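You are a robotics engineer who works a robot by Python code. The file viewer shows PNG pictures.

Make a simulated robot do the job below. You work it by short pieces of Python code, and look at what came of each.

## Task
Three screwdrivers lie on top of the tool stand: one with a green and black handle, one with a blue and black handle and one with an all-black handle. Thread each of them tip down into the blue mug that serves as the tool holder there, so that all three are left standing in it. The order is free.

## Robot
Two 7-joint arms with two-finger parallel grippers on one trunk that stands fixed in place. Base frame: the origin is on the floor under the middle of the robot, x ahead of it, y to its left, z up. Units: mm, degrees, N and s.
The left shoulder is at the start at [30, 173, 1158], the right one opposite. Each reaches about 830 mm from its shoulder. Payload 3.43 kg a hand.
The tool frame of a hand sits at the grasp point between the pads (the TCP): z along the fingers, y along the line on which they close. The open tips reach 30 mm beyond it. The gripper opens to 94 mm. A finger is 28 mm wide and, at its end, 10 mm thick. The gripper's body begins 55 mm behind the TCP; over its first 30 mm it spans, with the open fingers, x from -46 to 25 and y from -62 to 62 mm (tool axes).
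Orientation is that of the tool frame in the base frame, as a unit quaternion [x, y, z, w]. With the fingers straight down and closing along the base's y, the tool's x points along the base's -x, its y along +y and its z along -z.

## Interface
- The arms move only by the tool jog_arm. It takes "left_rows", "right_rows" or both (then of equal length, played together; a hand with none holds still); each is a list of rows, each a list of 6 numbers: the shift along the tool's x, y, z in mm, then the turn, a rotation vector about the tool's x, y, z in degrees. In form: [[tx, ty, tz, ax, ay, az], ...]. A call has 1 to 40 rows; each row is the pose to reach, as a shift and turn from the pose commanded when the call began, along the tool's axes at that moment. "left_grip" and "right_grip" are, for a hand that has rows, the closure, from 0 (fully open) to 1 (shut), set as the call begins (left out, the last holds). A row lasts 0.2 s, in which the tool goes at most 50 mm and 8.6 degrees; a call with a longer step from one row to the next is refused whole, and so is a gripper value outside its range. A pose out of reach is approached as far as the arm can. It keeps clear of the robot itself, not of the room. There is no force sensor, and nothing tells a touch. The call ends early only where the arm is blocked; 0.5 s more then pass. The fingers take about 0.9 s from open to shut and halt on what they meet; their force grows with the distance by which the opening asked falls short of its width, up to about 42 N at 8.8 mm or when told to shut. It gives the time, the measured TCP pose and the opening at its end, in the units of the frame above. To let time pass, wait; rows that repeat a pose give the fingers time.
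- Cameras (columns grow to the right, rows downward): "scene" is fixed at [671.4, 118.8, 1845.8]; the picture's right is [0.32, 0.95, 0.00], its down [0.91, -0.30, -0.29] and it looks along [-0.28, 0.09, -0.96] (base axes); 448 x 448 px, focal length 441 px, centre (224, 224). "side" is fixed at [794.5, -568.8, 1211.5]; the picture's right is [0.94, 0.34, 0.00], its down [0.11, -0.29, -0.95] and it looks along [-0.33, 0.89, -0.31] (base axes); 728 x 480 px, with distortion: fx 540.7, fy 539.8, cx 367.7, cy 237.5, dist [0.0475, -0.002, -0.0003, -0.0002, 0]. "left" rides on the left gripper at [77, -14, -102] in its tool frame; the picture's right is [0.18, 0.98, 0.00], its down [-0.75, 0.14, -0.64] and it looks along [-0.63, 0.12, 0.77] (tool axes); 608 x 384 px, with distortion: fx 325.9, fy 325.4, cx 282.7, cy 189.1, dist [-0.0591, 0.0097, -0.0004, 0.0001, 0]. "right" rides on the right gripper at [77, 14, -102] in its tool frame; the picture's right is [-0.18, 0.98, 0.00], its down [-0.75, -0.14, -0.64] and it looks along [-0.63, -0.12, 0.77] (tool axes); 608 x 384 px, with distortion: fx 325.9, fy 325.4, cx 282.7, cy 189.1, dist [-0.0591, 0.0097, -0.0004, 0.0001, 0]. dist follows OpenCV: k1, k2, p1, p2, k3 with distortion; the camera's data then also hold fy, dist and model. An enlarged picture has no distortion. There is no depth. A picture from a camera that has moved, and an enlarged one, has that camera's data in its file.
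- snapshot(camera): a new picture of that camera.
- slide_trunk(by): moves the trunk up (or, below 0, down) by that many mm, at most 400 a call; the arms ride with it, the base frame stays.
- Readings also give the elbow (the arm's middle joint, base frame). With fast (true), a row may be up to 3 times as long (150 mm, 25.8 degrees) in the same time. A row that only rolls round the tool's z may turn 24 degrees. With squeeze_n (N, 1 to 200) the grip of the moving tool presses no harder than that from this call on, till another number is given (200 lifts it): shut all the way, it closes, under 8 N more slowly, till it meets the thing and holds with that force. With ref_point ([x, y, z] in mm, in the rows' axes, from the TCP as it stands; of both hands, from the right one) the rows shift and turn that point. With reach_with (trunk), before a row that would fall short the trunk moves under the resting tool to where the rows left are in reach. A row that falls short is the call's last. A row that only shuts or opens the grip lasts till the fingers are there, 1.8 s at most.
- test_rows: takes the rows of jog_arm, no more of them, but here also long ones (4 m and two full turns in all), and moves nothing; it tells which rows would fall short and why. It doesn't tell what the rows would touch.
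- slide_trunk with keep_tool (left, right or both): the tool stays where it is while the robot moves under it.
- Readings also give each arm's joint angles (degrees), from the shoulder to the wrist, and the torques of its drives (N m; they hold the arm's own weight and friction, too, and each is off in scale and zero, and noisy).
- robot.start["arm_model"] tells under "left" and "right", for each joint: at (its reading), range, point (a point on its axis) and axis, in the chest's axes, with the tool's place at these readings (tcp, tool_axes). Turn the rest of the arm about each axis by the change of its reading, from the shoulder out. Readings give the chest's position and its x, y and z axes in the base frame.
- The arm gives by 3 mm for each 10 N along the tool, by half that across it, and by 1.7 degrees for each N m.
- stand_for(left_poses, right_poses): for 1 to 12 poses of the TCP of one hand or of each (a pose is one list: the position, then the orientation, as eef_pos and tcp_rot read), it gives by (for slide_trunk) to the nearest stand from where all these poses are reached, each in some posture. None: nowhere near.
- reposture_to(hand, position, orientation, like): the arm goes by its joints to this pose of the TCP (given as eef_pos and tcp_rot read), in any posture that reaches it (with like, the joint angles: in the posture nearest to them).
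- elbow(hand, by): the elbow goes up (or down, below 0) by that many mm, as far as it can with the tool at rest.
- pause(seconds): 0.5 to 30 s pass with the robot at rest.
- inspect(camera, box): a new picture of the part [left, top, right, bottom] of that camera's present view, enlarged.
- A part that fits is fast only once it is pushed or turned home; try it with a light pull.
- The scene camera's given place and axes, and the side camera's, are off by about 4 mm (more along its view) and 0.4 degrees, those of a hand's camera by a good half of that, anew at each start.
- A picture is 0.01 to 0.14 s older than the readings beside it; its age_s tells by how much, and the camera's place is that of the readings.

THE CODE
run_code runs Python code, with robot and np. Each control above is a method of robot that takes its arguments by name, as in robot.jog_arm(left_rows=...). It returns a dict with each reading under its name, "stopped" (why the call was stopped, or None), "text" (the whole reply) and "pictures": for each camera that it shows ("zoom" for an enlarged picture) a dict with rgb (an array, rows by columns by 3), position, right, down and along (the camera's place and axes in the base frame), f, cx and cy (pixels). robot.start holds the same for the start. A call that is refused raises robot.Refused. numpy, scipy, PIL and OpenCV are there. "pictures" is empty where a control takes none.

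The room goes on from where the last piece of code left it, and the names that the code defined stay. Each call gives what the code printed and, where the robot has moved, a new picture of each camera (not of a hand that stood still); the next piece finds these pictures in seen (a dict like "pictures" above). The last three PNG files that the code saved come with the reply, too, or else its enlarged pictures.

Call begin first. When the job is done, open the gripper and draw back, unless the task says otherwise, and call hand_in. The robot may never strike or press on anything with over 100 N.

Request:
begin()

```text
The code runs in /workdir/runs/start0.
time_s: 0.0
left_eef_pos: [360.9, 436.5, 1176.8]
left_tcp_rot: [-0.001, 1.0, -0.001, 0.0]
left_width: 94.1
left_joint angles: [25.8, 6.9, -1.6, 92.8, -18.5, 71.7, -22.8]
left_joint torques: [-3.27, -14.3, 2.97, -5.36, -0.02, 0.07, -0.2]
left_elbow: [96.1, 312.6, 1442.5]
right_eef_pos: [429.3, -3.2, 1154.3]
right_tcp_rot: [0.001, 1.0, -0.001, 0.001]
right_width: 94.1
right_joint angles: [-35.0, 30.1, -6.9, 92.9, -15.2, 67.7, 35.7]
right_joint torques: [-3.53, -13.54, 0.96, -5.98, -0.01, 0.14, 0.04]
right_elbow: [189.0, -166.4, 1437.4]
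trunk travel left (down, up): [-275.0, 135.0]
chest position: [0.4, 0.2, 1157.5]
chest axes: [[1.0, 0.0, 0.0], [0.0, 1.0, 0.0], [0.0, 0.0, 1.0]]
at 0 s; pictures: scene, right, left, side
```

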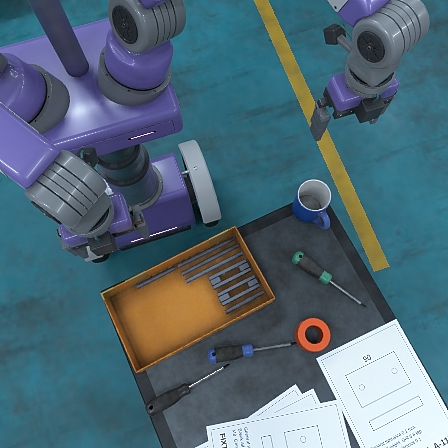

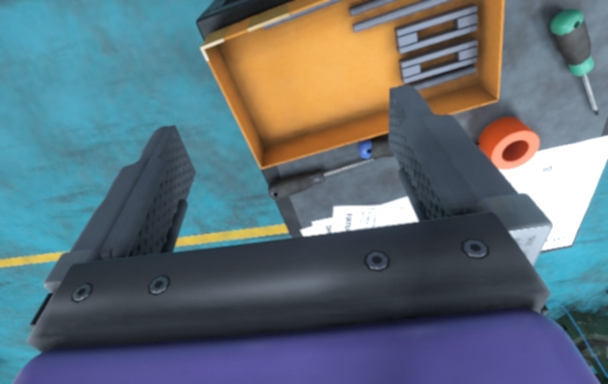

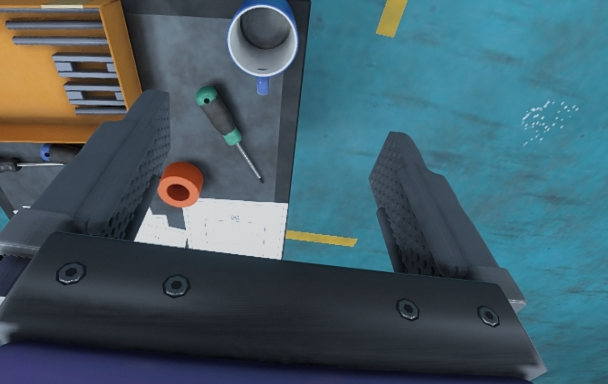

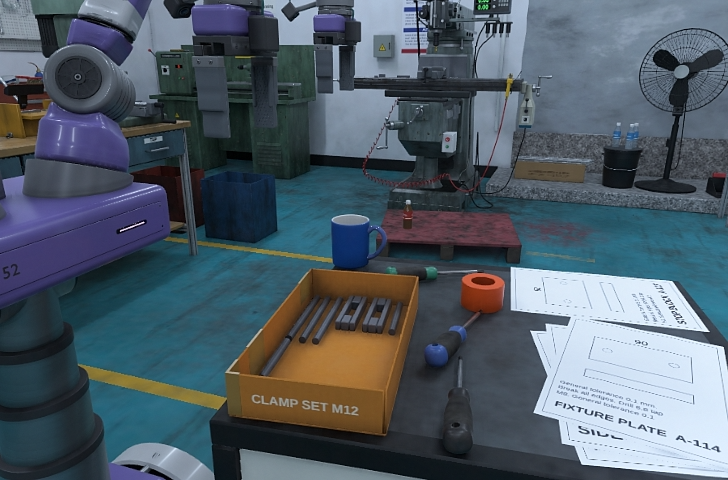

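```python
import json
s=robot.start
print(s.keys())
for k,v in s.items():
    if k not in('pictures','text'): print(k, v)
for c,p in s['pictures'].items():
    print(c,{k:(v if k!='rgb' else v.shape) for k,v in p.items()})
z1=robot.inspect(camera='scene',box=[270,160,390,280])
z2=robot.inspect(camera='scene',box=[270,230,390,360])
z3=robot.inspect(camera='scene',box=[135,300,305,440])
print(z1.keys(), {k:(v if k!='rgb' else v.shape) for k,v in z1['pictures']['zoom'].items()})
```

```text
dict_keys(['stopped', 'text', 'time_s', 'left_eef_pos', 'left_tcp_rot', 'left_width', 'left_joint angles', 'left_joint torques', 'left_elbow', 'right_eef_pos', 'right_tcp_rot', 'right_width', 'right_joint angles', 'right_joint torques', 'right_elbow', 'trunk travel left (down, up)', 'chest position', 'chest axes', 'pictures', 'arm_model'])
stopped None
time_s 0.0
left_eef_pos [360.9, 436.5, 1176.8]
left_tcp_rot [-0.001, 1.0, -0.001, 0.0]
left_width 94.1
left_joint angles [25.8, 6.9, -1.6, 92.8, -18.5, 71.7, -22.8]
left_joint torques [-3.27, -14.3, 2.97, -5.36, -0.02, 0.07, -0.2]
left_elbow [96.1, 312.6, 1442.5]
right_eef_pos [429.3, -3.2, 1154.3]
right_tcp_rot [0.001, 1.0, -0.001, 0.001]
right_width 94.1
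right_joint angles [-35.0, 30.1, -6.9, 92.9, -15.2, 67.7, 35.7]
right_joint torques [-3.53, -13.54, 0.96, -5.98, -0.01, 0.14, 0.04]
right_elbow [189.0, -166.4, 1437.4]
trunk travel left (down, up) [-275.0, 135.0]
chest position [0.4, 0.2, 1157.5]
chest axes [[1.0, 0.0, 0.0], [0.0, 1.0, 0.0], [0.0, 0.0, 1.0]]
arm_model {'left': {'at': [25.76, 6.87, -1.62, 92.83, -18.53, 71.68, -22.83], 'range': [[-129.0, 129.0], [-84.0, 118.0], [-147.0, 147.0], [2.0, 147.0], [-164.0, 164.0], [-115.0, 115.0], [-172.0, 172.0]], 'point': [[30.0, 119.2, -148.5], [30.0, 173.4, 0.0], [40.4, 211.1, 88.5], [96.0, 312.7, 285.4], [184.7, 362.3, 287.5], [361.8, 436.8, 224.0], [361.8, 436.9, 154.0]], 'axis': [[0.0, 0.3429, 0.9394], [-0.4346, 0.846, -0.3088], [-0.1077, -0.3893, -0.9148], [-0.4597, 0.8354, -0.3014], [-0.8752, -0.3683, 0.3138], [-0.3878, 0.9217, 0.0004], [-0.0003, -0.0006, 1.0]], 'slides': [False, False, False, False, False, False, False], 'tcp': [361.9, 436.9, 19.0], 'tool_axes': [[-1.0, 0.0001, -0.0003], [0.0001, 1.0, 0.0006], [0.0003, 0.0006, -1.0]]}, 'right': {'at': [-34.95, 30.1, -6.93, 92.93, -15.19, 67.74, 35.74], 'range': [[-129.0, 129.0], [-84.0, 118.0], [-147.0, 147.0], [2.0, 147.0], [-164.0, 164.0], [-115.0, 115.0], [-172.0, 172.0]], 'point': [[30.0, -119.2, -148.5], [30.0, -173.4, 0.0], [69.7, -176.0, 88.1], [189.9, -162.9, 282.0], [277.4, -111.4, 277.6], [429.4, -2.0, 200.9], [429.4, -2.0, 130.9]], 'axis': [[0.0, 0.3429, -0.9394], [-0.5729, 0.7699, 0.281], [0.411, -0.0268, 0.9113], [-0.4832, 0.8412, 0.2427], [0.7511, 0.5407, -0.3789], [-0.5842, 0.8116, 0.0001], [-0.0001, 0.0001, -1.0]], 'slides': [False, False, False, False, False, False, False], 'tcp': [429.4, -2.0, -4.1], 'tool_axes': [[-1.0, -0.0001, 0.0001], [-0.0001, 1.0, 0.0001], [-0.0001, 0.0001, -1.0]]}}
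scene {'position': array([ 671.4,  118.8, 1845.8]), 'right': array([0.3171, 0.9484, 0.    ]), 'down': array([ 0.9067, -0.3032, -0.2932]), 'along': array([-0.278 ,  0.093 , -0.9561]), 'f': 440.9, 'cx': 224.0, 'cy': 224.0, 'age_s': 0.108, 'rgb': (448, 448, 3)}
right {'position': array([ 352.9,   12.9, 1252.9]), 'right': array([ 0.1848,  0.9828, -0.0011]), 'down': array([ 0.7543, -0.1411,  0.6413]), 'along': array([ 0.6301, -0.1194, -0.7673]), 'f': 325.9, 'cx': 282.7, 'cy': 189.1, 'fy': 325.4, 'dist': array([-0.0591,  0.0097, -0.0004,  0.0001,  0.    ]), 'model': 'radial', 'age_s': 0.026, 'rgb': (384, 608, 3)}
left {'position': array([ 285. ,  421. , 1277.7]), 'right': array([-0.183 ,  0.9831,  0.0012]), 'down': array([0.7536, 0.1395, 0.6423]), 'along': array([ 0.6313,  0.1184, -0.7664]), 'f': 325.9, 'cx': 282.7, 'cy': 189.1, 'fy': 325.4, 'dist': array([-0.0591,  0.0097, -0.0004,  0.0001,  0.    ]), 'model': 'radial', 'age_s': 0.044, 'rgb': (384, 608, 3)}
side {'position': array([ 794.5, -568.8, 1211.5]), 'right': array([0.9391, 0.3437, 0.    ]), 'down': array([ 0.1077, -0.2942, -0.9497]), 'along': array([-0.3264,  0.8918, -0.3133]), 'f': 540.7, 'cx': 367.7, 'cy': 237.5, 'fy': 539.8, 'dist': array([ 0.0475, -0.002 , -0.0003, -0.0002,  0.    ]), 'model': 'radial', 'age_s': 0.084, 'rgb': (480, 728, 3)}
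dict_keys(['stopped', 'text', '3.73 times; it has an f, cx and cy of its own', 'pictures']) {'position': array([ 671.4,  118.8, 1845.8]), 'right': array([0.3171, 0.9484, 0.    ]), 'down': array([ 0.9067, -0.3032, -0.2932]), 'along': array([-0.278 ,  0.093 , -0.9561]), 'f': 1646.1, 'cx': -171.7, 'cy': 238.9, 'age_s': 0.108, 'rgb': (448, 448, 3)}
at 0 s; pictures: 002_zoom.png, 003_zoom.png, 004_zoom.png
```

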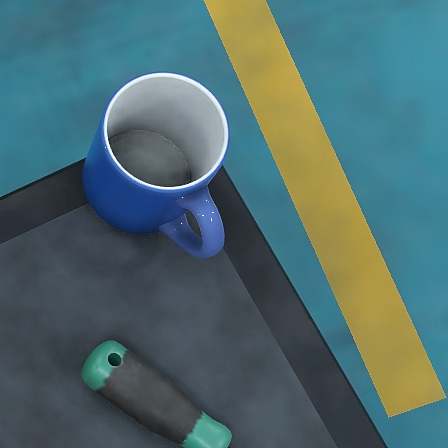

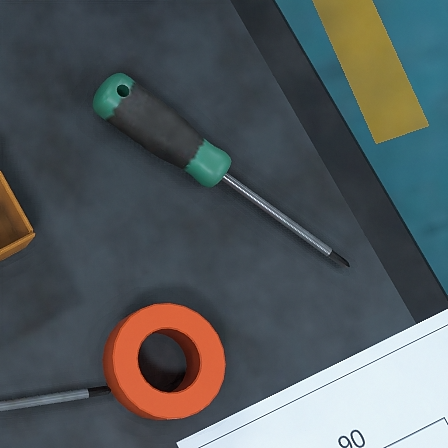

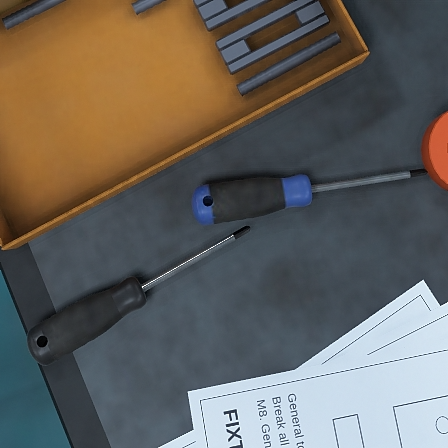

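```python
import cv2
from PIL import Image
from scipy.spatial.transform import Rotation as Rot
np.set_printoptions(precision=1,suppress=True)
Z={}
Z['sc_mug']=z1['pictures']['zoom'];Z['sc_g']=z2['pictures']['zoom'];Z['sc_b']=z3['pictures']['zoom']
Z['si_mug']=robot.inspect(camera='side',box=[310,195,510,315])['pictures']['zoom']
Z['si_b']=robot.inspect(camera='side',box=[350,290,560,470])['pictures']['zoom']
Z['l_mug']=robot.inspect(camera='left',box=[120,0,340,215])['pictures']['zoom']
def ray(p,u,v):
    fy=p.get('fy',p['f'])
    if 'dist' in p and p['dist'] is not None:
        K=np.array([[p['f'],0,p['cx']],[0,fy,p['cy']],[0,0,1.]])
        x,y=cv2.undistortPoints(np.array([[[u,v]]],float),K,np.array(p['dist'],float))[0,0]
    else:
        x,y=(u-p['cx'])/p['f'],(v-p['cy'])/fy
    d=x*np.array(p['right'])+y*np.array(p['down'])+np.array(p['along'])
    return np.array(p['position'],float),d/np.linalg.norm(d)
def onz(p,u,v,z):
    o,d=ray(p,u,v); return o+d*(z-o[2])/d[2]
def tri(*obs):
    A=np.zeros((3,3));b=np.zeros(3);R=[]
    for p,u,v in obs:
        o,d=ray(p,u,v);M=np.eye(3)-np.outer(d,d);A+=M;b+=M@o;R.append((o,M))
    x=np.linalg.solve(A,b)
    return x,[round(float(np.linalg.norm(M@(x-o))),1) for o,M in R]
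def proj(p,X):
    X=np.atleast_2d(np.array(X,float))-p['position']
    c=np.stack([X@p['right'],X@p['down'],X@p['along']],1)
    K=np.array([[p['f'],0,p['cx']],[0,p.get('fy',p['f']),p['cy']],[0,0,1.]])
    d=np.array(p['dist'],float) if p.get('dist') is not None else np.zeros(5)
    return cv2.projectPoints(c,np.zeros(3),np.zeros(3),K,d)[0][:,0]
for k,p in Z.items(): print(k,p['rgb'].shape,p['f'])
```

```text
sc_mug (448, 448, 3) 1646.1
sc_g (448, 448, 3) 1519.5
sc_b (448, 448, 3) 1161.9
si_mug (479, 728, 3) 1972.8
si_b (479, 728, 3) 1449.9
l_mug (384, 608, 3) 563.4
at 0 s; pictures: 005_zoom.png, 006_zoom.png, 007_zoom.png
```

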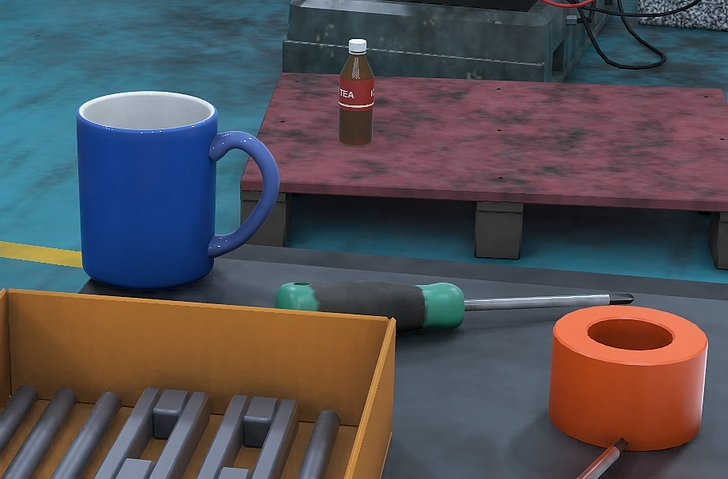

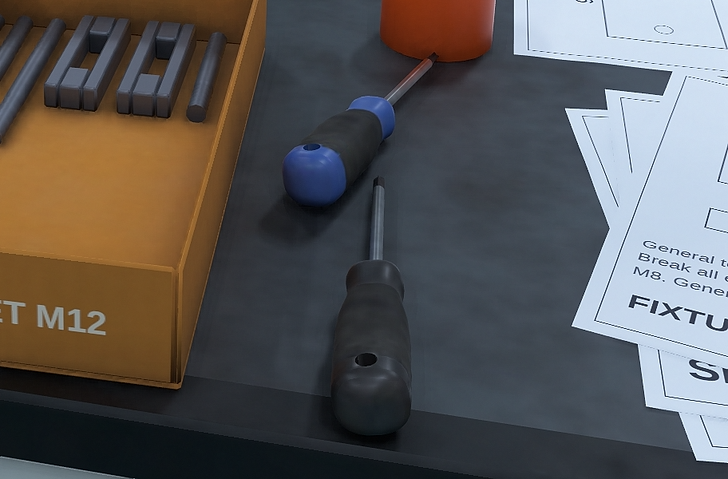

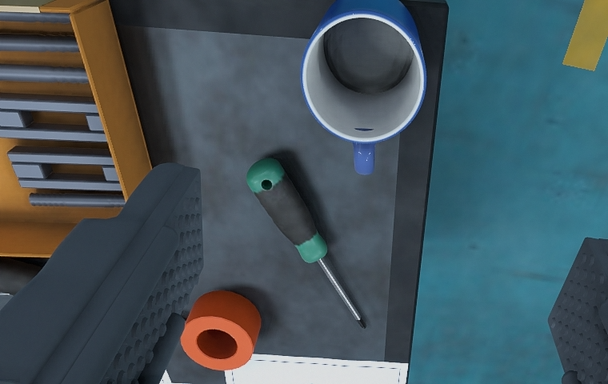

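```python
P=robot.start['pictures']
def T(n,*a):
    x,e=tri(*[(Z[k] if k in Z else P[k],u,v) for k,u,v in a]);print(n,x,e);return x
mug=T('mugrim',('sc_mug',166.5,130),('si_mug',147.5,111),('l_mug',364,77))
T('g hole',('sc_g',123,91),('si_mug',300,284),('l_mug',267,185))
T('g tip',('sc_g',349,266),('si_mug',633,298),('l_mug',364,326))
T('g sh',('sc_g',224,178),('si_mug',465,305),('l_mug',321,260))
T('b hole',('sc_b',208,201),('si_b',312,147))
T('b tip',('sc_b',427,171),('si_b',435,56))
T('b sh',('sc_b',312,189),('si_b',388,102))
T('k hole',('sc_b',42,342),('si_b',366,359))
T('k tip',('sc_b',249,229),('si_b',379,178))
T('k sh',('sc_b',143,288),('si_b',376,262))
T('tape top',('sc_g',169,361),('si_mug',630,334),('l_mug',218,344))
T('tray c far-left',('sc_g',35,235),('si_mug',394,319))
T('tray c far-right',('sc_b',3,248),('si_b',179,268))
T('tray near-left',('scene',237,227),('side',311,269))
T('tray near-right',('scene',101,292),('side',226,374))
T('paper corner',('sc_g',176,442),('si_b',514,55))
for u,v in [(104,128),(229,132),(163,72),(168,189)]:
    print(onz(Z['sc_mug'],u,v,mug[2]))
```

```text
mugrim [392.9 424.4 897.2] [6.5, 0.6, 6.6]
g hole [507.5 356.1 833.9] [6.9, 1.8, 5.8]
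g tip [665.3 461.3 807.4] [8.1, 0.8, 7.7]
g sh [584.5 405.4 813.9] [5.2, 1.4, 4.4]
b hole [652.7 100.7 828.5] [1.8, 1.8]
b tip [689.1 288.4 801.6] [1.5, 1.5]
b sh [674.2 188.1 815.9] [1.1, 1.1]
k hole [714.2 -61.4 827.7] [2.0, 2.0]
k tip [684.9 126.3 802.3] [2.1, 2.1]
k sh [701.4  27.6 815.4] [1.8, 1.8]
tape top [683.4 316.2 846.3] [7.1, 1.0, 6.7]
tray c far-left [582.3 267.8 857.1] [2.0, 2.0]
tray c far-right [634.8 -67.4 856.7] [2.3, 2.3]
tray near-left [395.8 240.1 855.7] [4.5, 4.5]
tray near-right [445.3 -98.2 854.9] [1.9, 1.9]
paper corner [735.1 318.2 796.5] [0.9, 0.9]
[381.7 394.6 897.2]
[408.5 466.6 897.2]
[358.6 443.  897.2]
[431.  417.2 897.2]
at 0 s; pictures: none, as the robot has not moved
```

```python
from scipy.optimize import least_squares
from scipy.spatial.transform import Slerp
AM=robot.start['arm_model']
last=dict(robot.start)
def meas(h,r=None):
    r=r or last
    return np.array(r[h+'_eef_pos'],float),Rot.from_quat(r[h+'_tcp_rot']).as_matrix()
cmd={h:meas(h) for h in('left','right')}
def fk(h,q,chest_z,pts=False):
    m=AM[h];R=np.eye(3);t=np.zeros(3);PP=[]
    for i in range(7):
        ax=np.array(m['axis'][i]);ax=ax/np.linalg.norm(ax);p=np.array(m['point'][i])
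        PP.append(R@p+t+[0,0,chest_z])
        Ri=Rot.from_rotvec(ax*np.radians(q[i]-m['at'][i])).as_matrix()
        t=R@(p-Ri@p)+t;R=R@Ri
    pos=R@np.array(m['tcp'])+t+[0,0,chest_z];Rt=R@np.array(m['tool_axes']).T
    return (pos,Rt,PP) if pts else (pos,Rt)
def ik(h,p,R,chest_z,q0):
    rg=np.array(AM[h]['range'],float);q0=np.clip(np.array(q0,float),rg[:,0]+2.1,rg[:,1]-2.1)
    def f(q):
        a,b=fk(h,q,chest_z)
        return np.r_[a-p,Rot.from_matrix(b.T@R).as_rotvec()*300,(q-q0)*0.01]
    r=least_squares(f,q0,bounds=(rg[:,0]+2,rg[:,1]-2))
    return r.x,np.linalg.norm(r.fun[:6])
def unit(v): v=np.array(v,float);return v/np.linalg.norm(v)
def rv(ax,deg): return Rot.from_rotvec(unit(ax)*np.radians(deg)).as_matrix()
def Rgrasp(yaw,phi=0,sig=0):
    # screwdriver tip direction at azimuth yaw = -x tool; phi: fingers lean to tip; sig: roll about screwdriver axis (+ : wrist to the left of tip direction)
    a=np.array([np.cos(np.radians(yaw)),np.sin(np.radians(yaw)),0]);up=np.array([0,0,1.])
    z=a*np.sin(np.radians(phi))-up*np.cos(np.radians(phi));x=-a*np.cos(np.radians(phi))-up*np.sin(np.radians(phi))
    return rv(a,-sig)@np.stack([x,np.cross(z,x),z],1)
def mkrows(h,way,step=25,astep=5):
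    p0,R0=cmd[h];rows=[];pa,Ra=p0,R0;poses=[]
    for pb,Rb in way:
        pb=np.array(pb,float);w=Rot.from_matrix(Ra.T@Rb).as_rotvec()
        n=max(1,int(np.ceil(max(np.linalg.norm(pb-pa)/step,np.degrees(np.linalg.norm(w))/astep))))
        for k in range(1,n+1):
            poses.append((pa+(pb-pa)*k/n,Ra@Rot.from_rotvec(w*k/n).as_matrix()))
        pa,Ra=pb,Rb
    return poses
def torows(h,poses):
    p0,R0=cmd[h]
    return [list(map(float,np.r_[R0.T@(p-p0),np.degrees(Rot.from_matrix(R0.T@R).as_rotvec())])) for p,R in poses]
def upd(r):
    for k,v in r.items():
        if k not in('pictures',): last[k]=v
def report(h):
    p,R=meas(h)
    print(h,'pos',p,'err',p-cmd[h][0],'roterr',np.degrees(Rot.from_matrix(R@cmd[h][1].T).as_rotvec()),'w',last[h+'_width'],'q',last[h+'_joint angles'],'chest',last['chest position'][2])
def go(h,way,step=25,astep=5,grip=None,quiet=False,**kw):
    poses=mkrows(h,way,step,astep)
    while poses:
        part,poses=poses[:40],poses[40:]
        a={h+'_rows':torows(h,part)}
        if grip is not None:a[h+'_grip']=grip
        r=robot.jog_arm(**a,**kw);upd(r)
        if r['stopped']:
            print('STOPPED',r['stopped'],r['text']);cmd[h]=meas(h);report(h);raise RuntimeError('stopped')
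        cmd[h]=part[-1]
    if not quiet: report(h)
    return r
def test(h,way,step=100,astep=20):
    r=robot.test_rows(**{h+'_rows':torows(h,mkrows(h,way,step,astep))});print(r['text']);return r
def trunk(by,keep=None):
    z0=last['chest position'][2]
    r=robot.slide_trunk(by=by,keep_tool=keep) if keep else robot.slide_trunk(by=by)
    upd(r)
    if r['stopped']:print(r['text'])
    for h in('left','right'):
        if keep not in(h,'both'): cmd[h]=meas(h)
    return r
def snap(c): return robot.snapshot(camera=c)['pictures'][c]
def zoom(c,box): return robot.inspect(camera=c,box=[int(round(b)) for b in box])['pictures']['zoom']
def zoomat(c,X,hw,p=None):
    p=p or snap(c);u,v=proj(p,X)[0];H,W=p['rgb'].shape[:2];hh=hw*H/W
    u=np.clip(u,hw,W-hw);v=np.clip(v,hh,H-hh)
    return zoom(c,[u-hw,v-hh,u+hw,v+hh])
def save(n,im): Image.fromarray(np.asarray(im,np.uint8)).save(n+'.png')
print(Rgrasp(90,0,20))
for h,c,yaw,phi,sig in [('left',(543,379,815),33.7,30,0),('left',(663,145,815),79,10,6),('right',(708,-22,815),99,0,20),('right',(708,-22,815),99,0,22)]:
    R=Rgrasp(yaw,phi,sig);p=np.array(c)-R[:,2]*23
    for cz in(1157,1030):
        print(h,c,cz,*ik(h,p,R,cz,last[h+'_joint angles']))
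    print(robot.stand_for(**{h+'_poses':[list(map(float,np.r_[p,Rot.from_matrix(R).as_quat()]))]})['text'])
zz=zoom('side',[170,0,380,150])
```

```text
[[-0.  -0.9  0.3]
 [-1.   0.  -0. ]
 [ 0.  -0.3 -0.9]]
left (543, 379, 815) 1157 [  1.8  59.7 -30.5  96.9  18.2  -8.    0.2] 0.004148622868673599
left (543, 379, 815) 1030 [-12.   44.7 -42.1 103.    5.4   4.8  12.3] 0.004886898294790776
by: 0.0
left (663, 145, 815) 1157 [ -6.3  88.6 -17.8  30.2 -13.8  57.   91.8] 0.010893543747682869
left (663, 145, 815) 1030 [-12.2  72.6 -19.   41.  -12.7  63.1  90.5] 0.006112355560545762
by: None
right (708, -22, 815) 1157 [ -8.   99.2   1.7  13.1 -25.7  51.6 -81.8] 5.106118407902809
right (708, -22, 815) 1030 [-11.1  79.9   4.4  30.5 -29.2  55.9 -77.5] 0.016384508071757054
by: None
right (708, -22, 815) 1157 [ -7.9  96.7   1.4  19.  -26.9  47.  -79.8] 0.053628391816415565
right (708, -22, 815) 1030 [-10.3  76.7   5.9  37.9 -33.   50.6 -74.1] 0.010968302721874984
by: None
at 0 s; pictures: scene, side, 012_zoom.png
```

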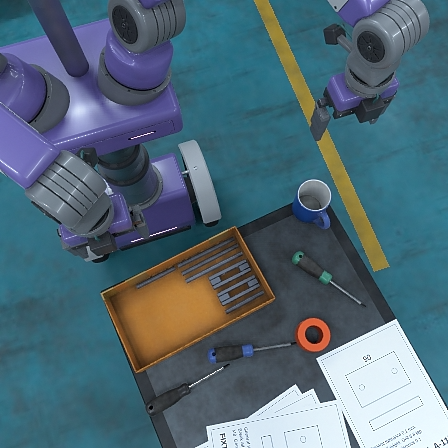

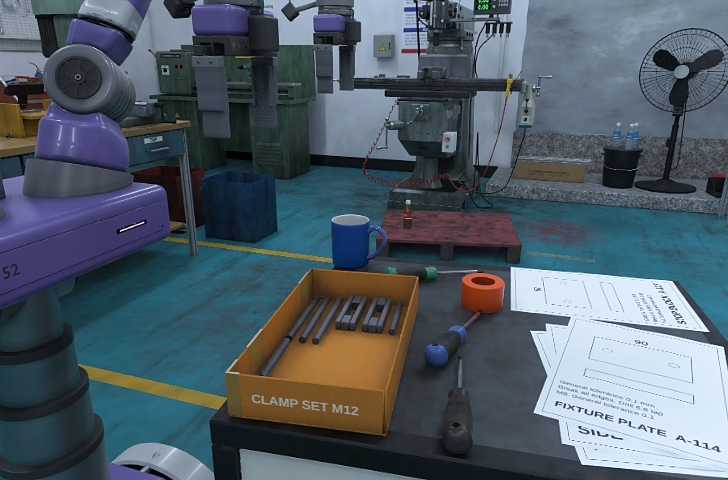

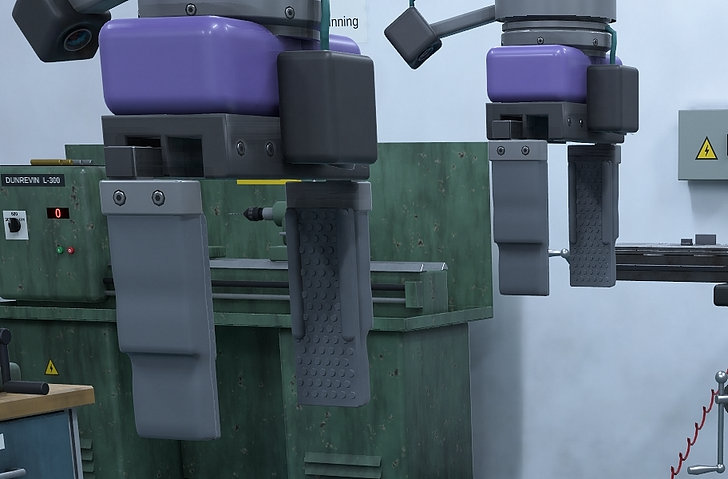

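```python
def sf(h,poses):
    r=robot.stand_for(**{h+'_poses':[list(map(float,np.r_[p,Rot.from_matrix(R).as_quat()])) for p,R in poses]});return r['by']
for h,c,yaw in [('left',(663,145,815),79),('right',(663,145,815),79),('right',(708,-22,815),99),('left',(708,-22,815),99)]:
  for phi in (-15,0,15,30):
    out=[]
    for sig in (5,10,15,20,24,28,32,36):
        R=Rgrasp(yaw,phi,sig);p=np.array(c)-R[:,2]*23
        b=sf(h,[(p,R)])
        if b is not None:
            w=p-R[:,2]*205;sh=np.array([30,173.4 if h=='left' else -173.4,1157.5+b])
            out.append((sig,b,round(np.linalg.norm(w-sh))))
            if len(out)>=2:break
    print(h,c,phi,out)
```

```text
left (663, 145, 815) -15 [(15, -100.0, 590), (20, -100.0, 573)]
left (663, 145, 815) 0 [(15, -100.0, 576), (20, -100.0, 557)]
left (663, 145, 815) 15 [(10, -100.0, 590), (15, -100.0, 572)]
left (663, 145, 815) 30 [(15, -100.0, 578), (20, -100.0, 563)]
right (663, 145, 815) -15 []
right (663, 145, 815) 0 []
right (663, 145, 815) 15 [(32, -100.0, 583), (36, -100.0, 575)]
right (663, 145, 815) 30 [(20, -100.0, 590), (24, -100.0, 580)]
right (708, -22, 815) -15 [(32, -100.0, 588), (36, -100.0, 577)]
right (708, -22, 815) 0 [(28, -100.0, 589), (32, -100.0, 576)]
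right (708, -22, 815) 15 [(28, -100.0, 592), (32, -100.0, 580)]
right (708, -22, 815) 30 [(36, -200.0, 582)]
left (708, -22, 815) -15 [(28, -100.0, 589), (32, -100.0, 578)]
left (708, -22, 815) 0 []
left (708, -22, 815) 15 []
left (708, -22, 815) 30 []
at 0 s; pictures: scene, side
```

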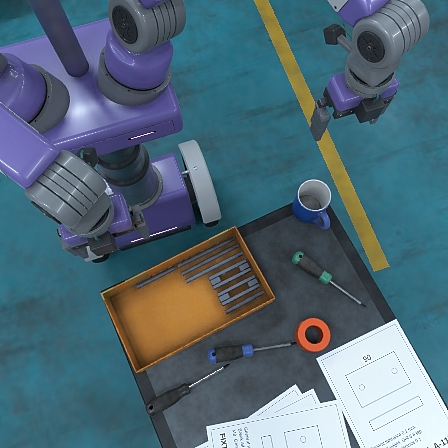

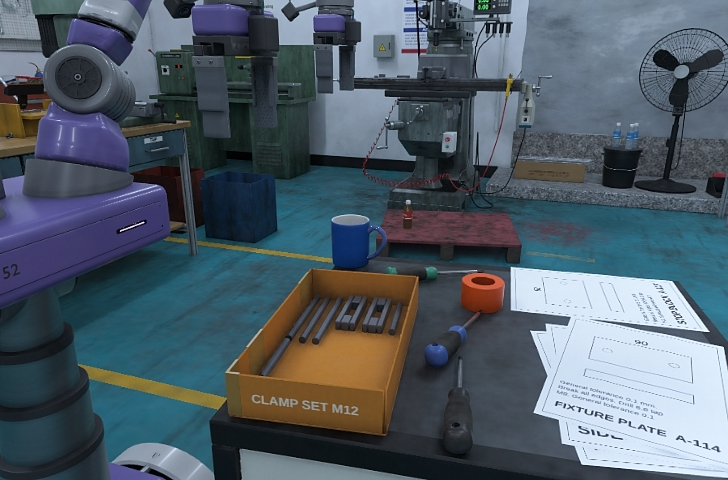

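```python
V={}
R1=Rgrasp(0,-10,0)
test('left',[((430,400,1030),R1)])
go('left',[((430,400,1030),R1)])
V['L1']=snap('left');V['L1']['tcp']=meas('left')
save('L1',cv2.resize(V['L1']['rgb'],None,fx=2,fy=2,interpolation=cv2.INTER_CUBIC))
```

```text
every row is in reach
left pos [ 433.2  400.9 1032.6] err [3.2 0.9 2.6] roterr [ 0.1 -0.1 -0. ] w 94.1 q [21.4, 31.2, -2.6, 86.8, -23.3, 65.2, -11.4] chest 1157.5
at 2 s; pictures: scene, left, side, L1.png
```

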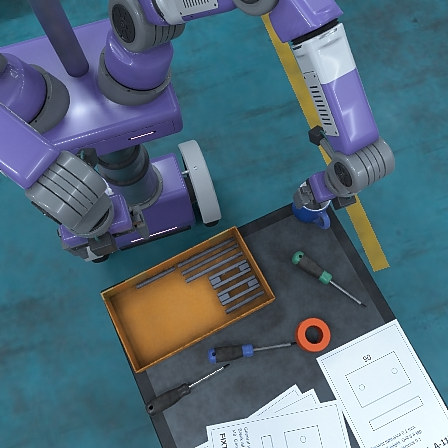

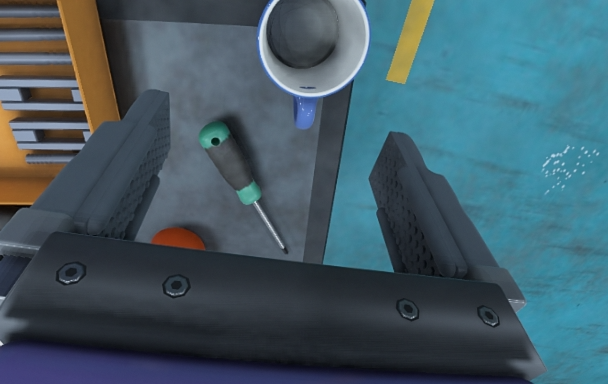

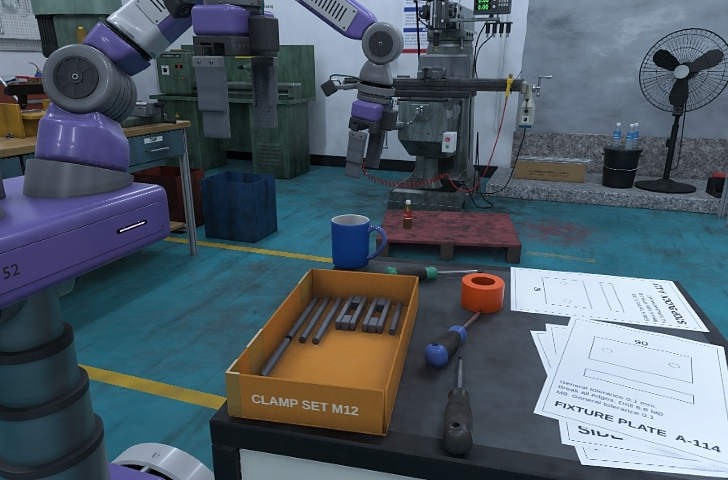

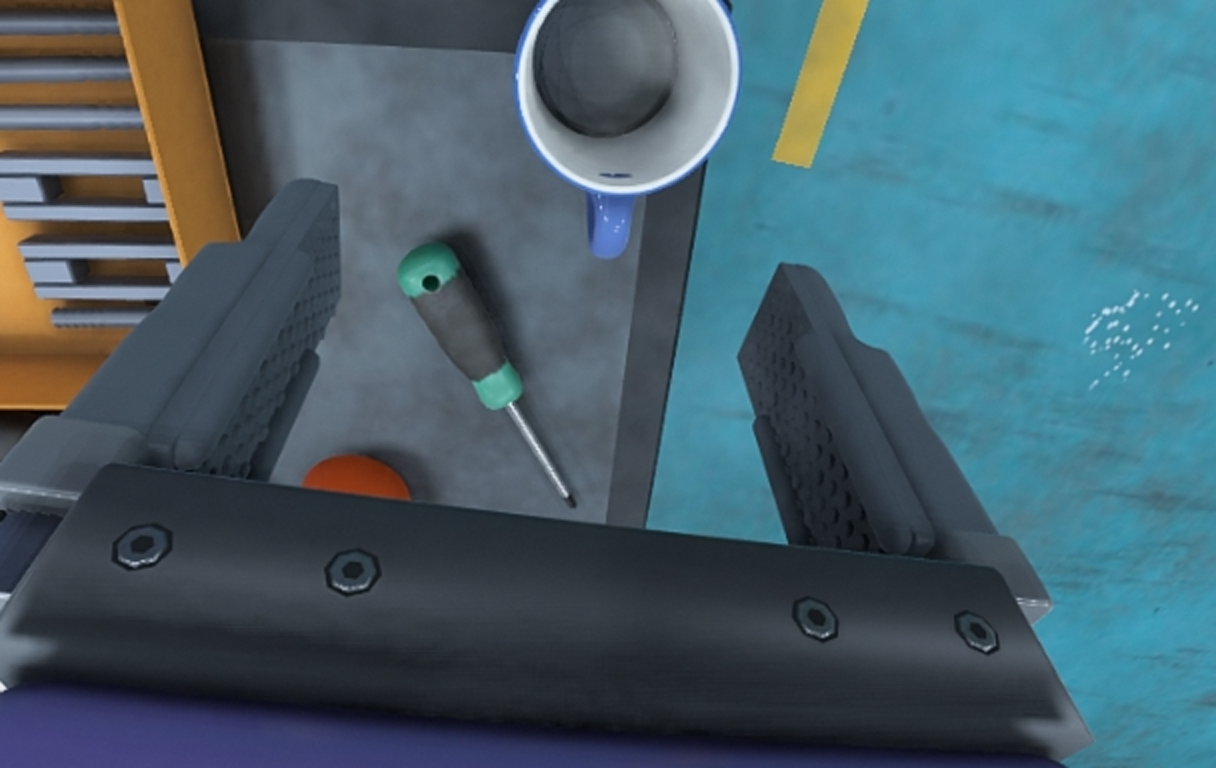

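```python
def view(h,name,way,**kw):
    go(h,way,**kw)
    r=robot.pause(seconds=0.5);upd(r)
    p,R=meas(h);pf,Rf=fk(h,last[h+'_joint angles'],last['chest position'][2])
    print('  after pause err',p-cmd[h][0],'fk-cmd',pf-cmd[h][0])
    V[name]=snap(h);V[name]['tcp']=meas(h);V[name]['cmd']=cmd[h];V[name]['hand']=h
    save(name,cv2.resize(V[name]['rgb'],None,fx=2,fy=2,interpolation=cv2.INTER_CUBIC))
V['L1']['cmd']=cmd['left'];V['L1']['hand']='left'
view('left','L2',[((400,350,1030),Rgrasp(25,-5,0))])
view('left','L3',[((500,300,1000),Rgrasp(70,-5,0))])
view('left','L4',[((540,230,1000),Rgrasp(10,-5,0))])
```

```text
left pos [ 400.5  349.9 1031. ] err [ 0.5 -0.1  1. ] roterr [ 0.2 -0.1  0.1] w 94.1 q [15.5, 22.2, -6.7, 104.9, -20.4, 52.2, 16.7] chest 1157.5
  after pause err [0.5 0.4 0.9] fk-cmd [ 0.3  1.6 -0.3]
left pos [ 500.1  297.9 1000.8] err [ 0.1 -2.1  0.8] roterr [ 0.1 -0.2 -0.3] w 94.1 q [5.1, 38.4, -13.0, 87.1, -9.2, 53.1, 60.2] chest 1157.5
  after pause err [ 0.2 -2.3  1. ] fk-cmd [ 0.2 -1.  -0.1]
left pos [ 539.4  229.6 1000.4] err [-0.6 -0.4  0.4] roterr [ 0.1 -0.  -0. ] w 94.1 q [3.7, 46.9, -1.0, 75.9, -21.3, 62.6, 17.1] chest 1157.5
  after pause err [-0.8 -0.4  0.5] fk-cmd [ 0.2  0.3 -0.6]
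at 10 s; pictures: scene, left, side, L2.png, L3.png, L4.png
```

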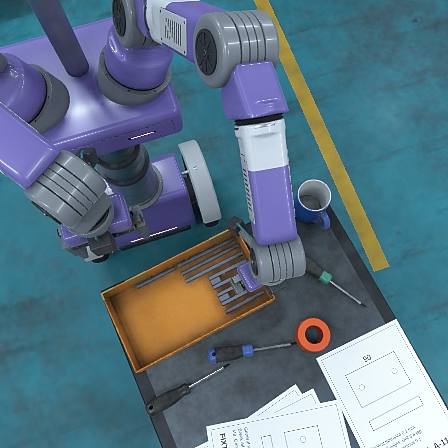

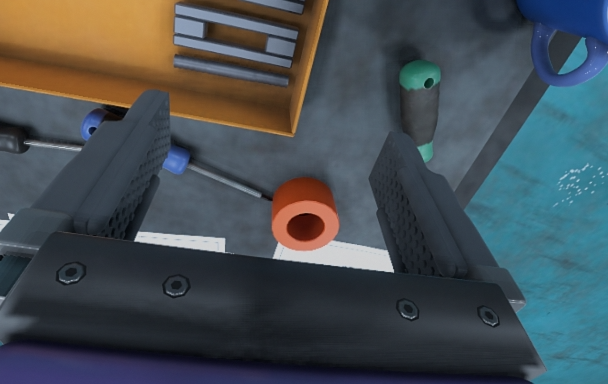

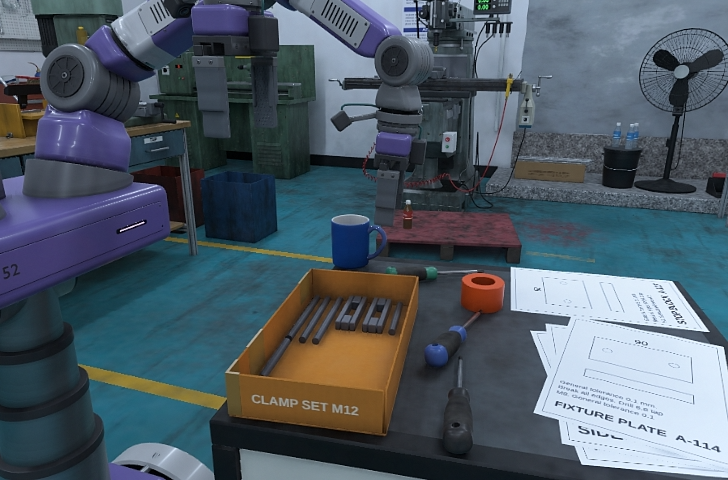

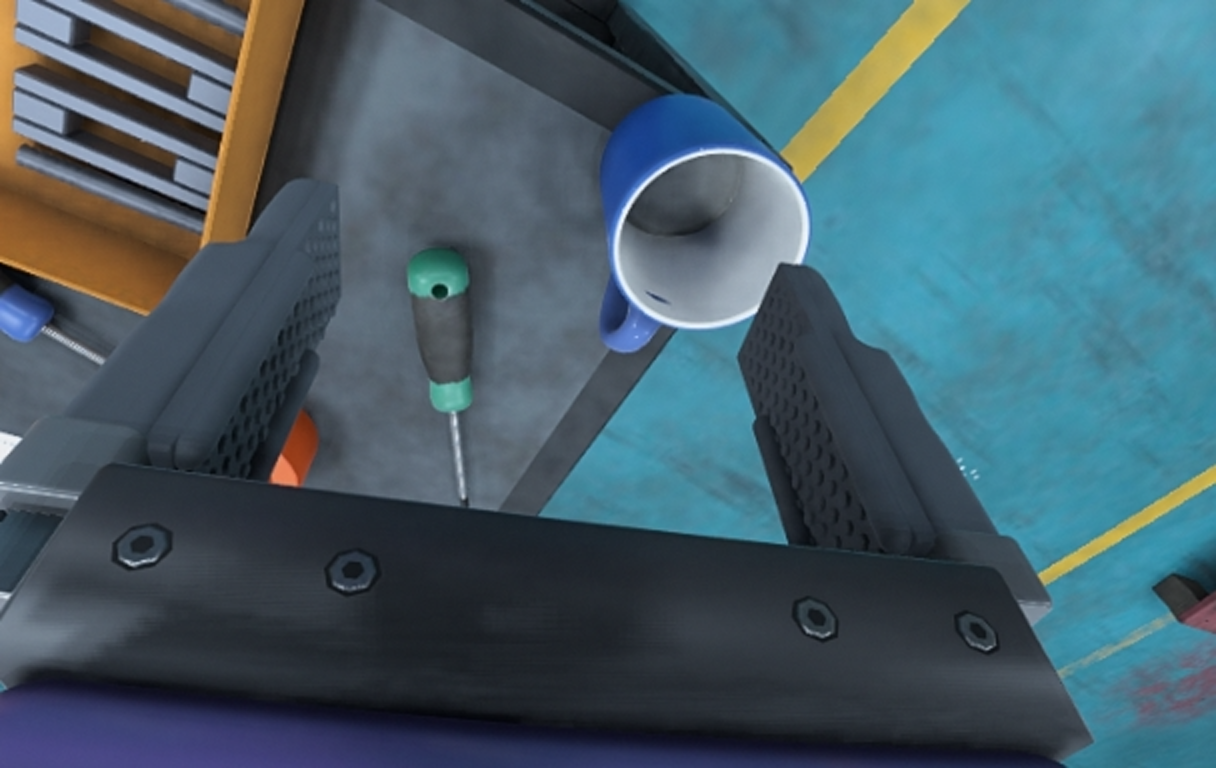

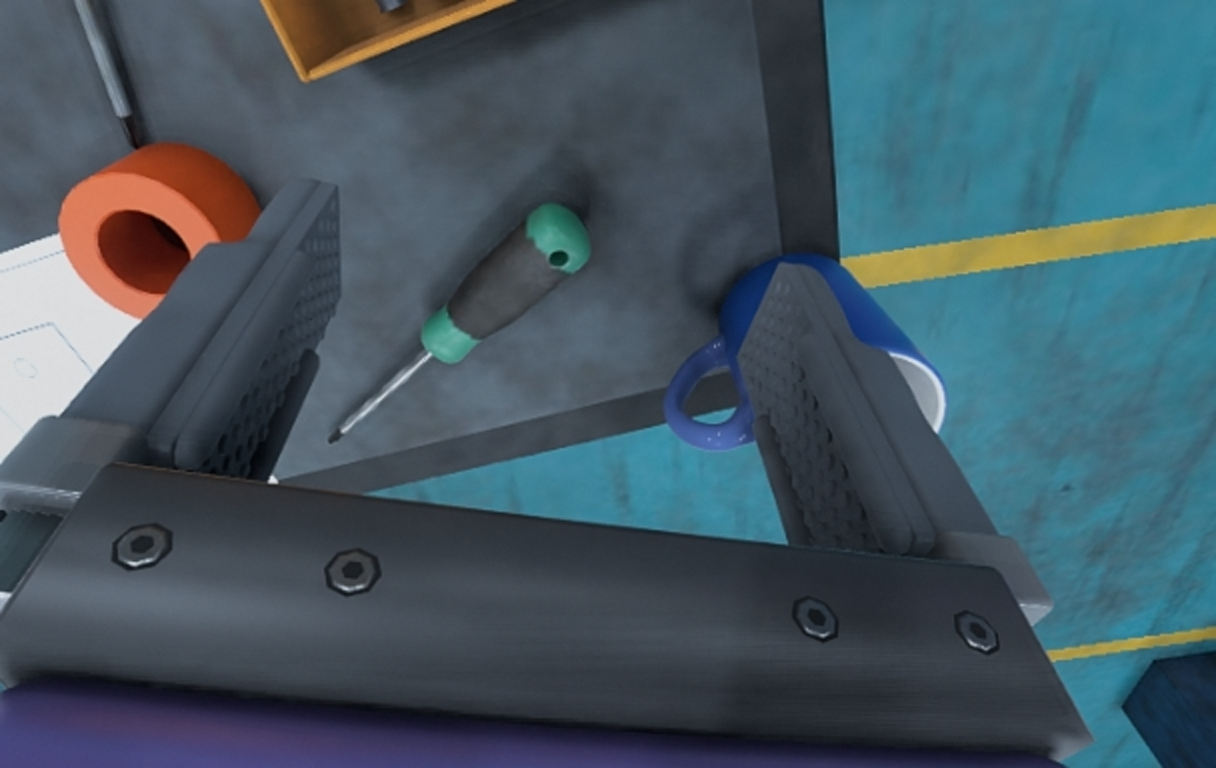

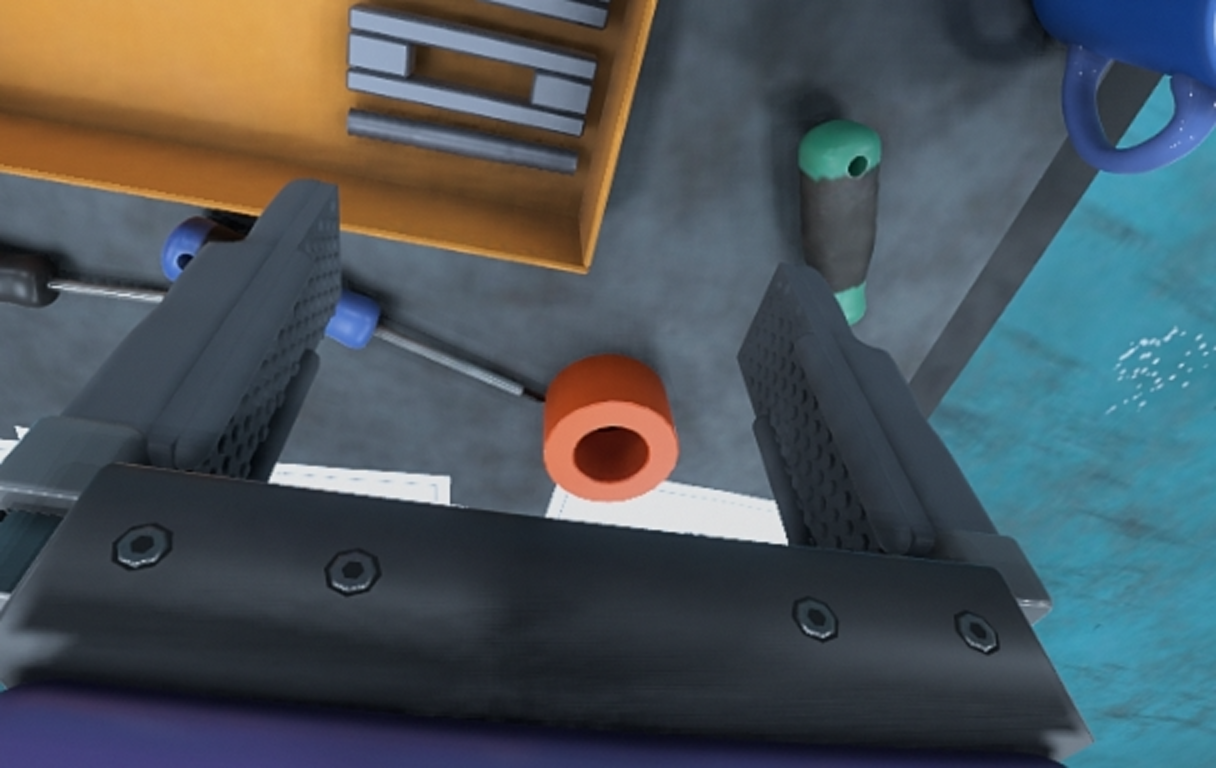

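```python
view('right','R1',[((480,-40,1100),Rgrasp(0,0,0)),((580,-40,1000),Rgrasp(-5,0,0))])
view('right','R2',[((600,-130,1000),Rgrasp(50,0,8))])
view('left','L5',[((590,160,1000),Rgrasp(-10,0,0))])
```

```text
right pos [579.  -38.2 997.8] err [-1.   1.8 -2.2] roterr [-0.1  0.1  0.2] w 94.1 q [-18.9, 60.8, -8.8, 62.5, -13.2, 62.7, 25.8] chest 1157.5
  after pause err [-1.1  1.7 -1.7] fk-cmd [-1.2  1.  -2. ]
right pos [ 600.6 -129.4  998.3] err [ 0.6  0.6 -1.7] roterr [0.2 0.1 0.4] w 94.1 q [-8.5, 55.4, -1.7, 68.0, -28.9, 57.1, -27.9] chest 1157.5
  after pause err [ 0.7  0.8 -1.8] fk-cmd [ 0.5  1.6 -2.4]
left pos [589.7 159.3 999.7] err [-0.3 -0.7 -0.3] roterr [ 0.   0.1 -0.1] w 94.1 q [-1.3, 55.4, 3.2, 64.2, -25.4, 64.2, 5.0] chest 1157.5
  after pause err [-0.7 -0.3  0.1] fk-cmd [ 0.1 -0.1 -0.9]
at 18 s; pictures: scene, right, left, side, R1.png, R2.png, L5.png
```

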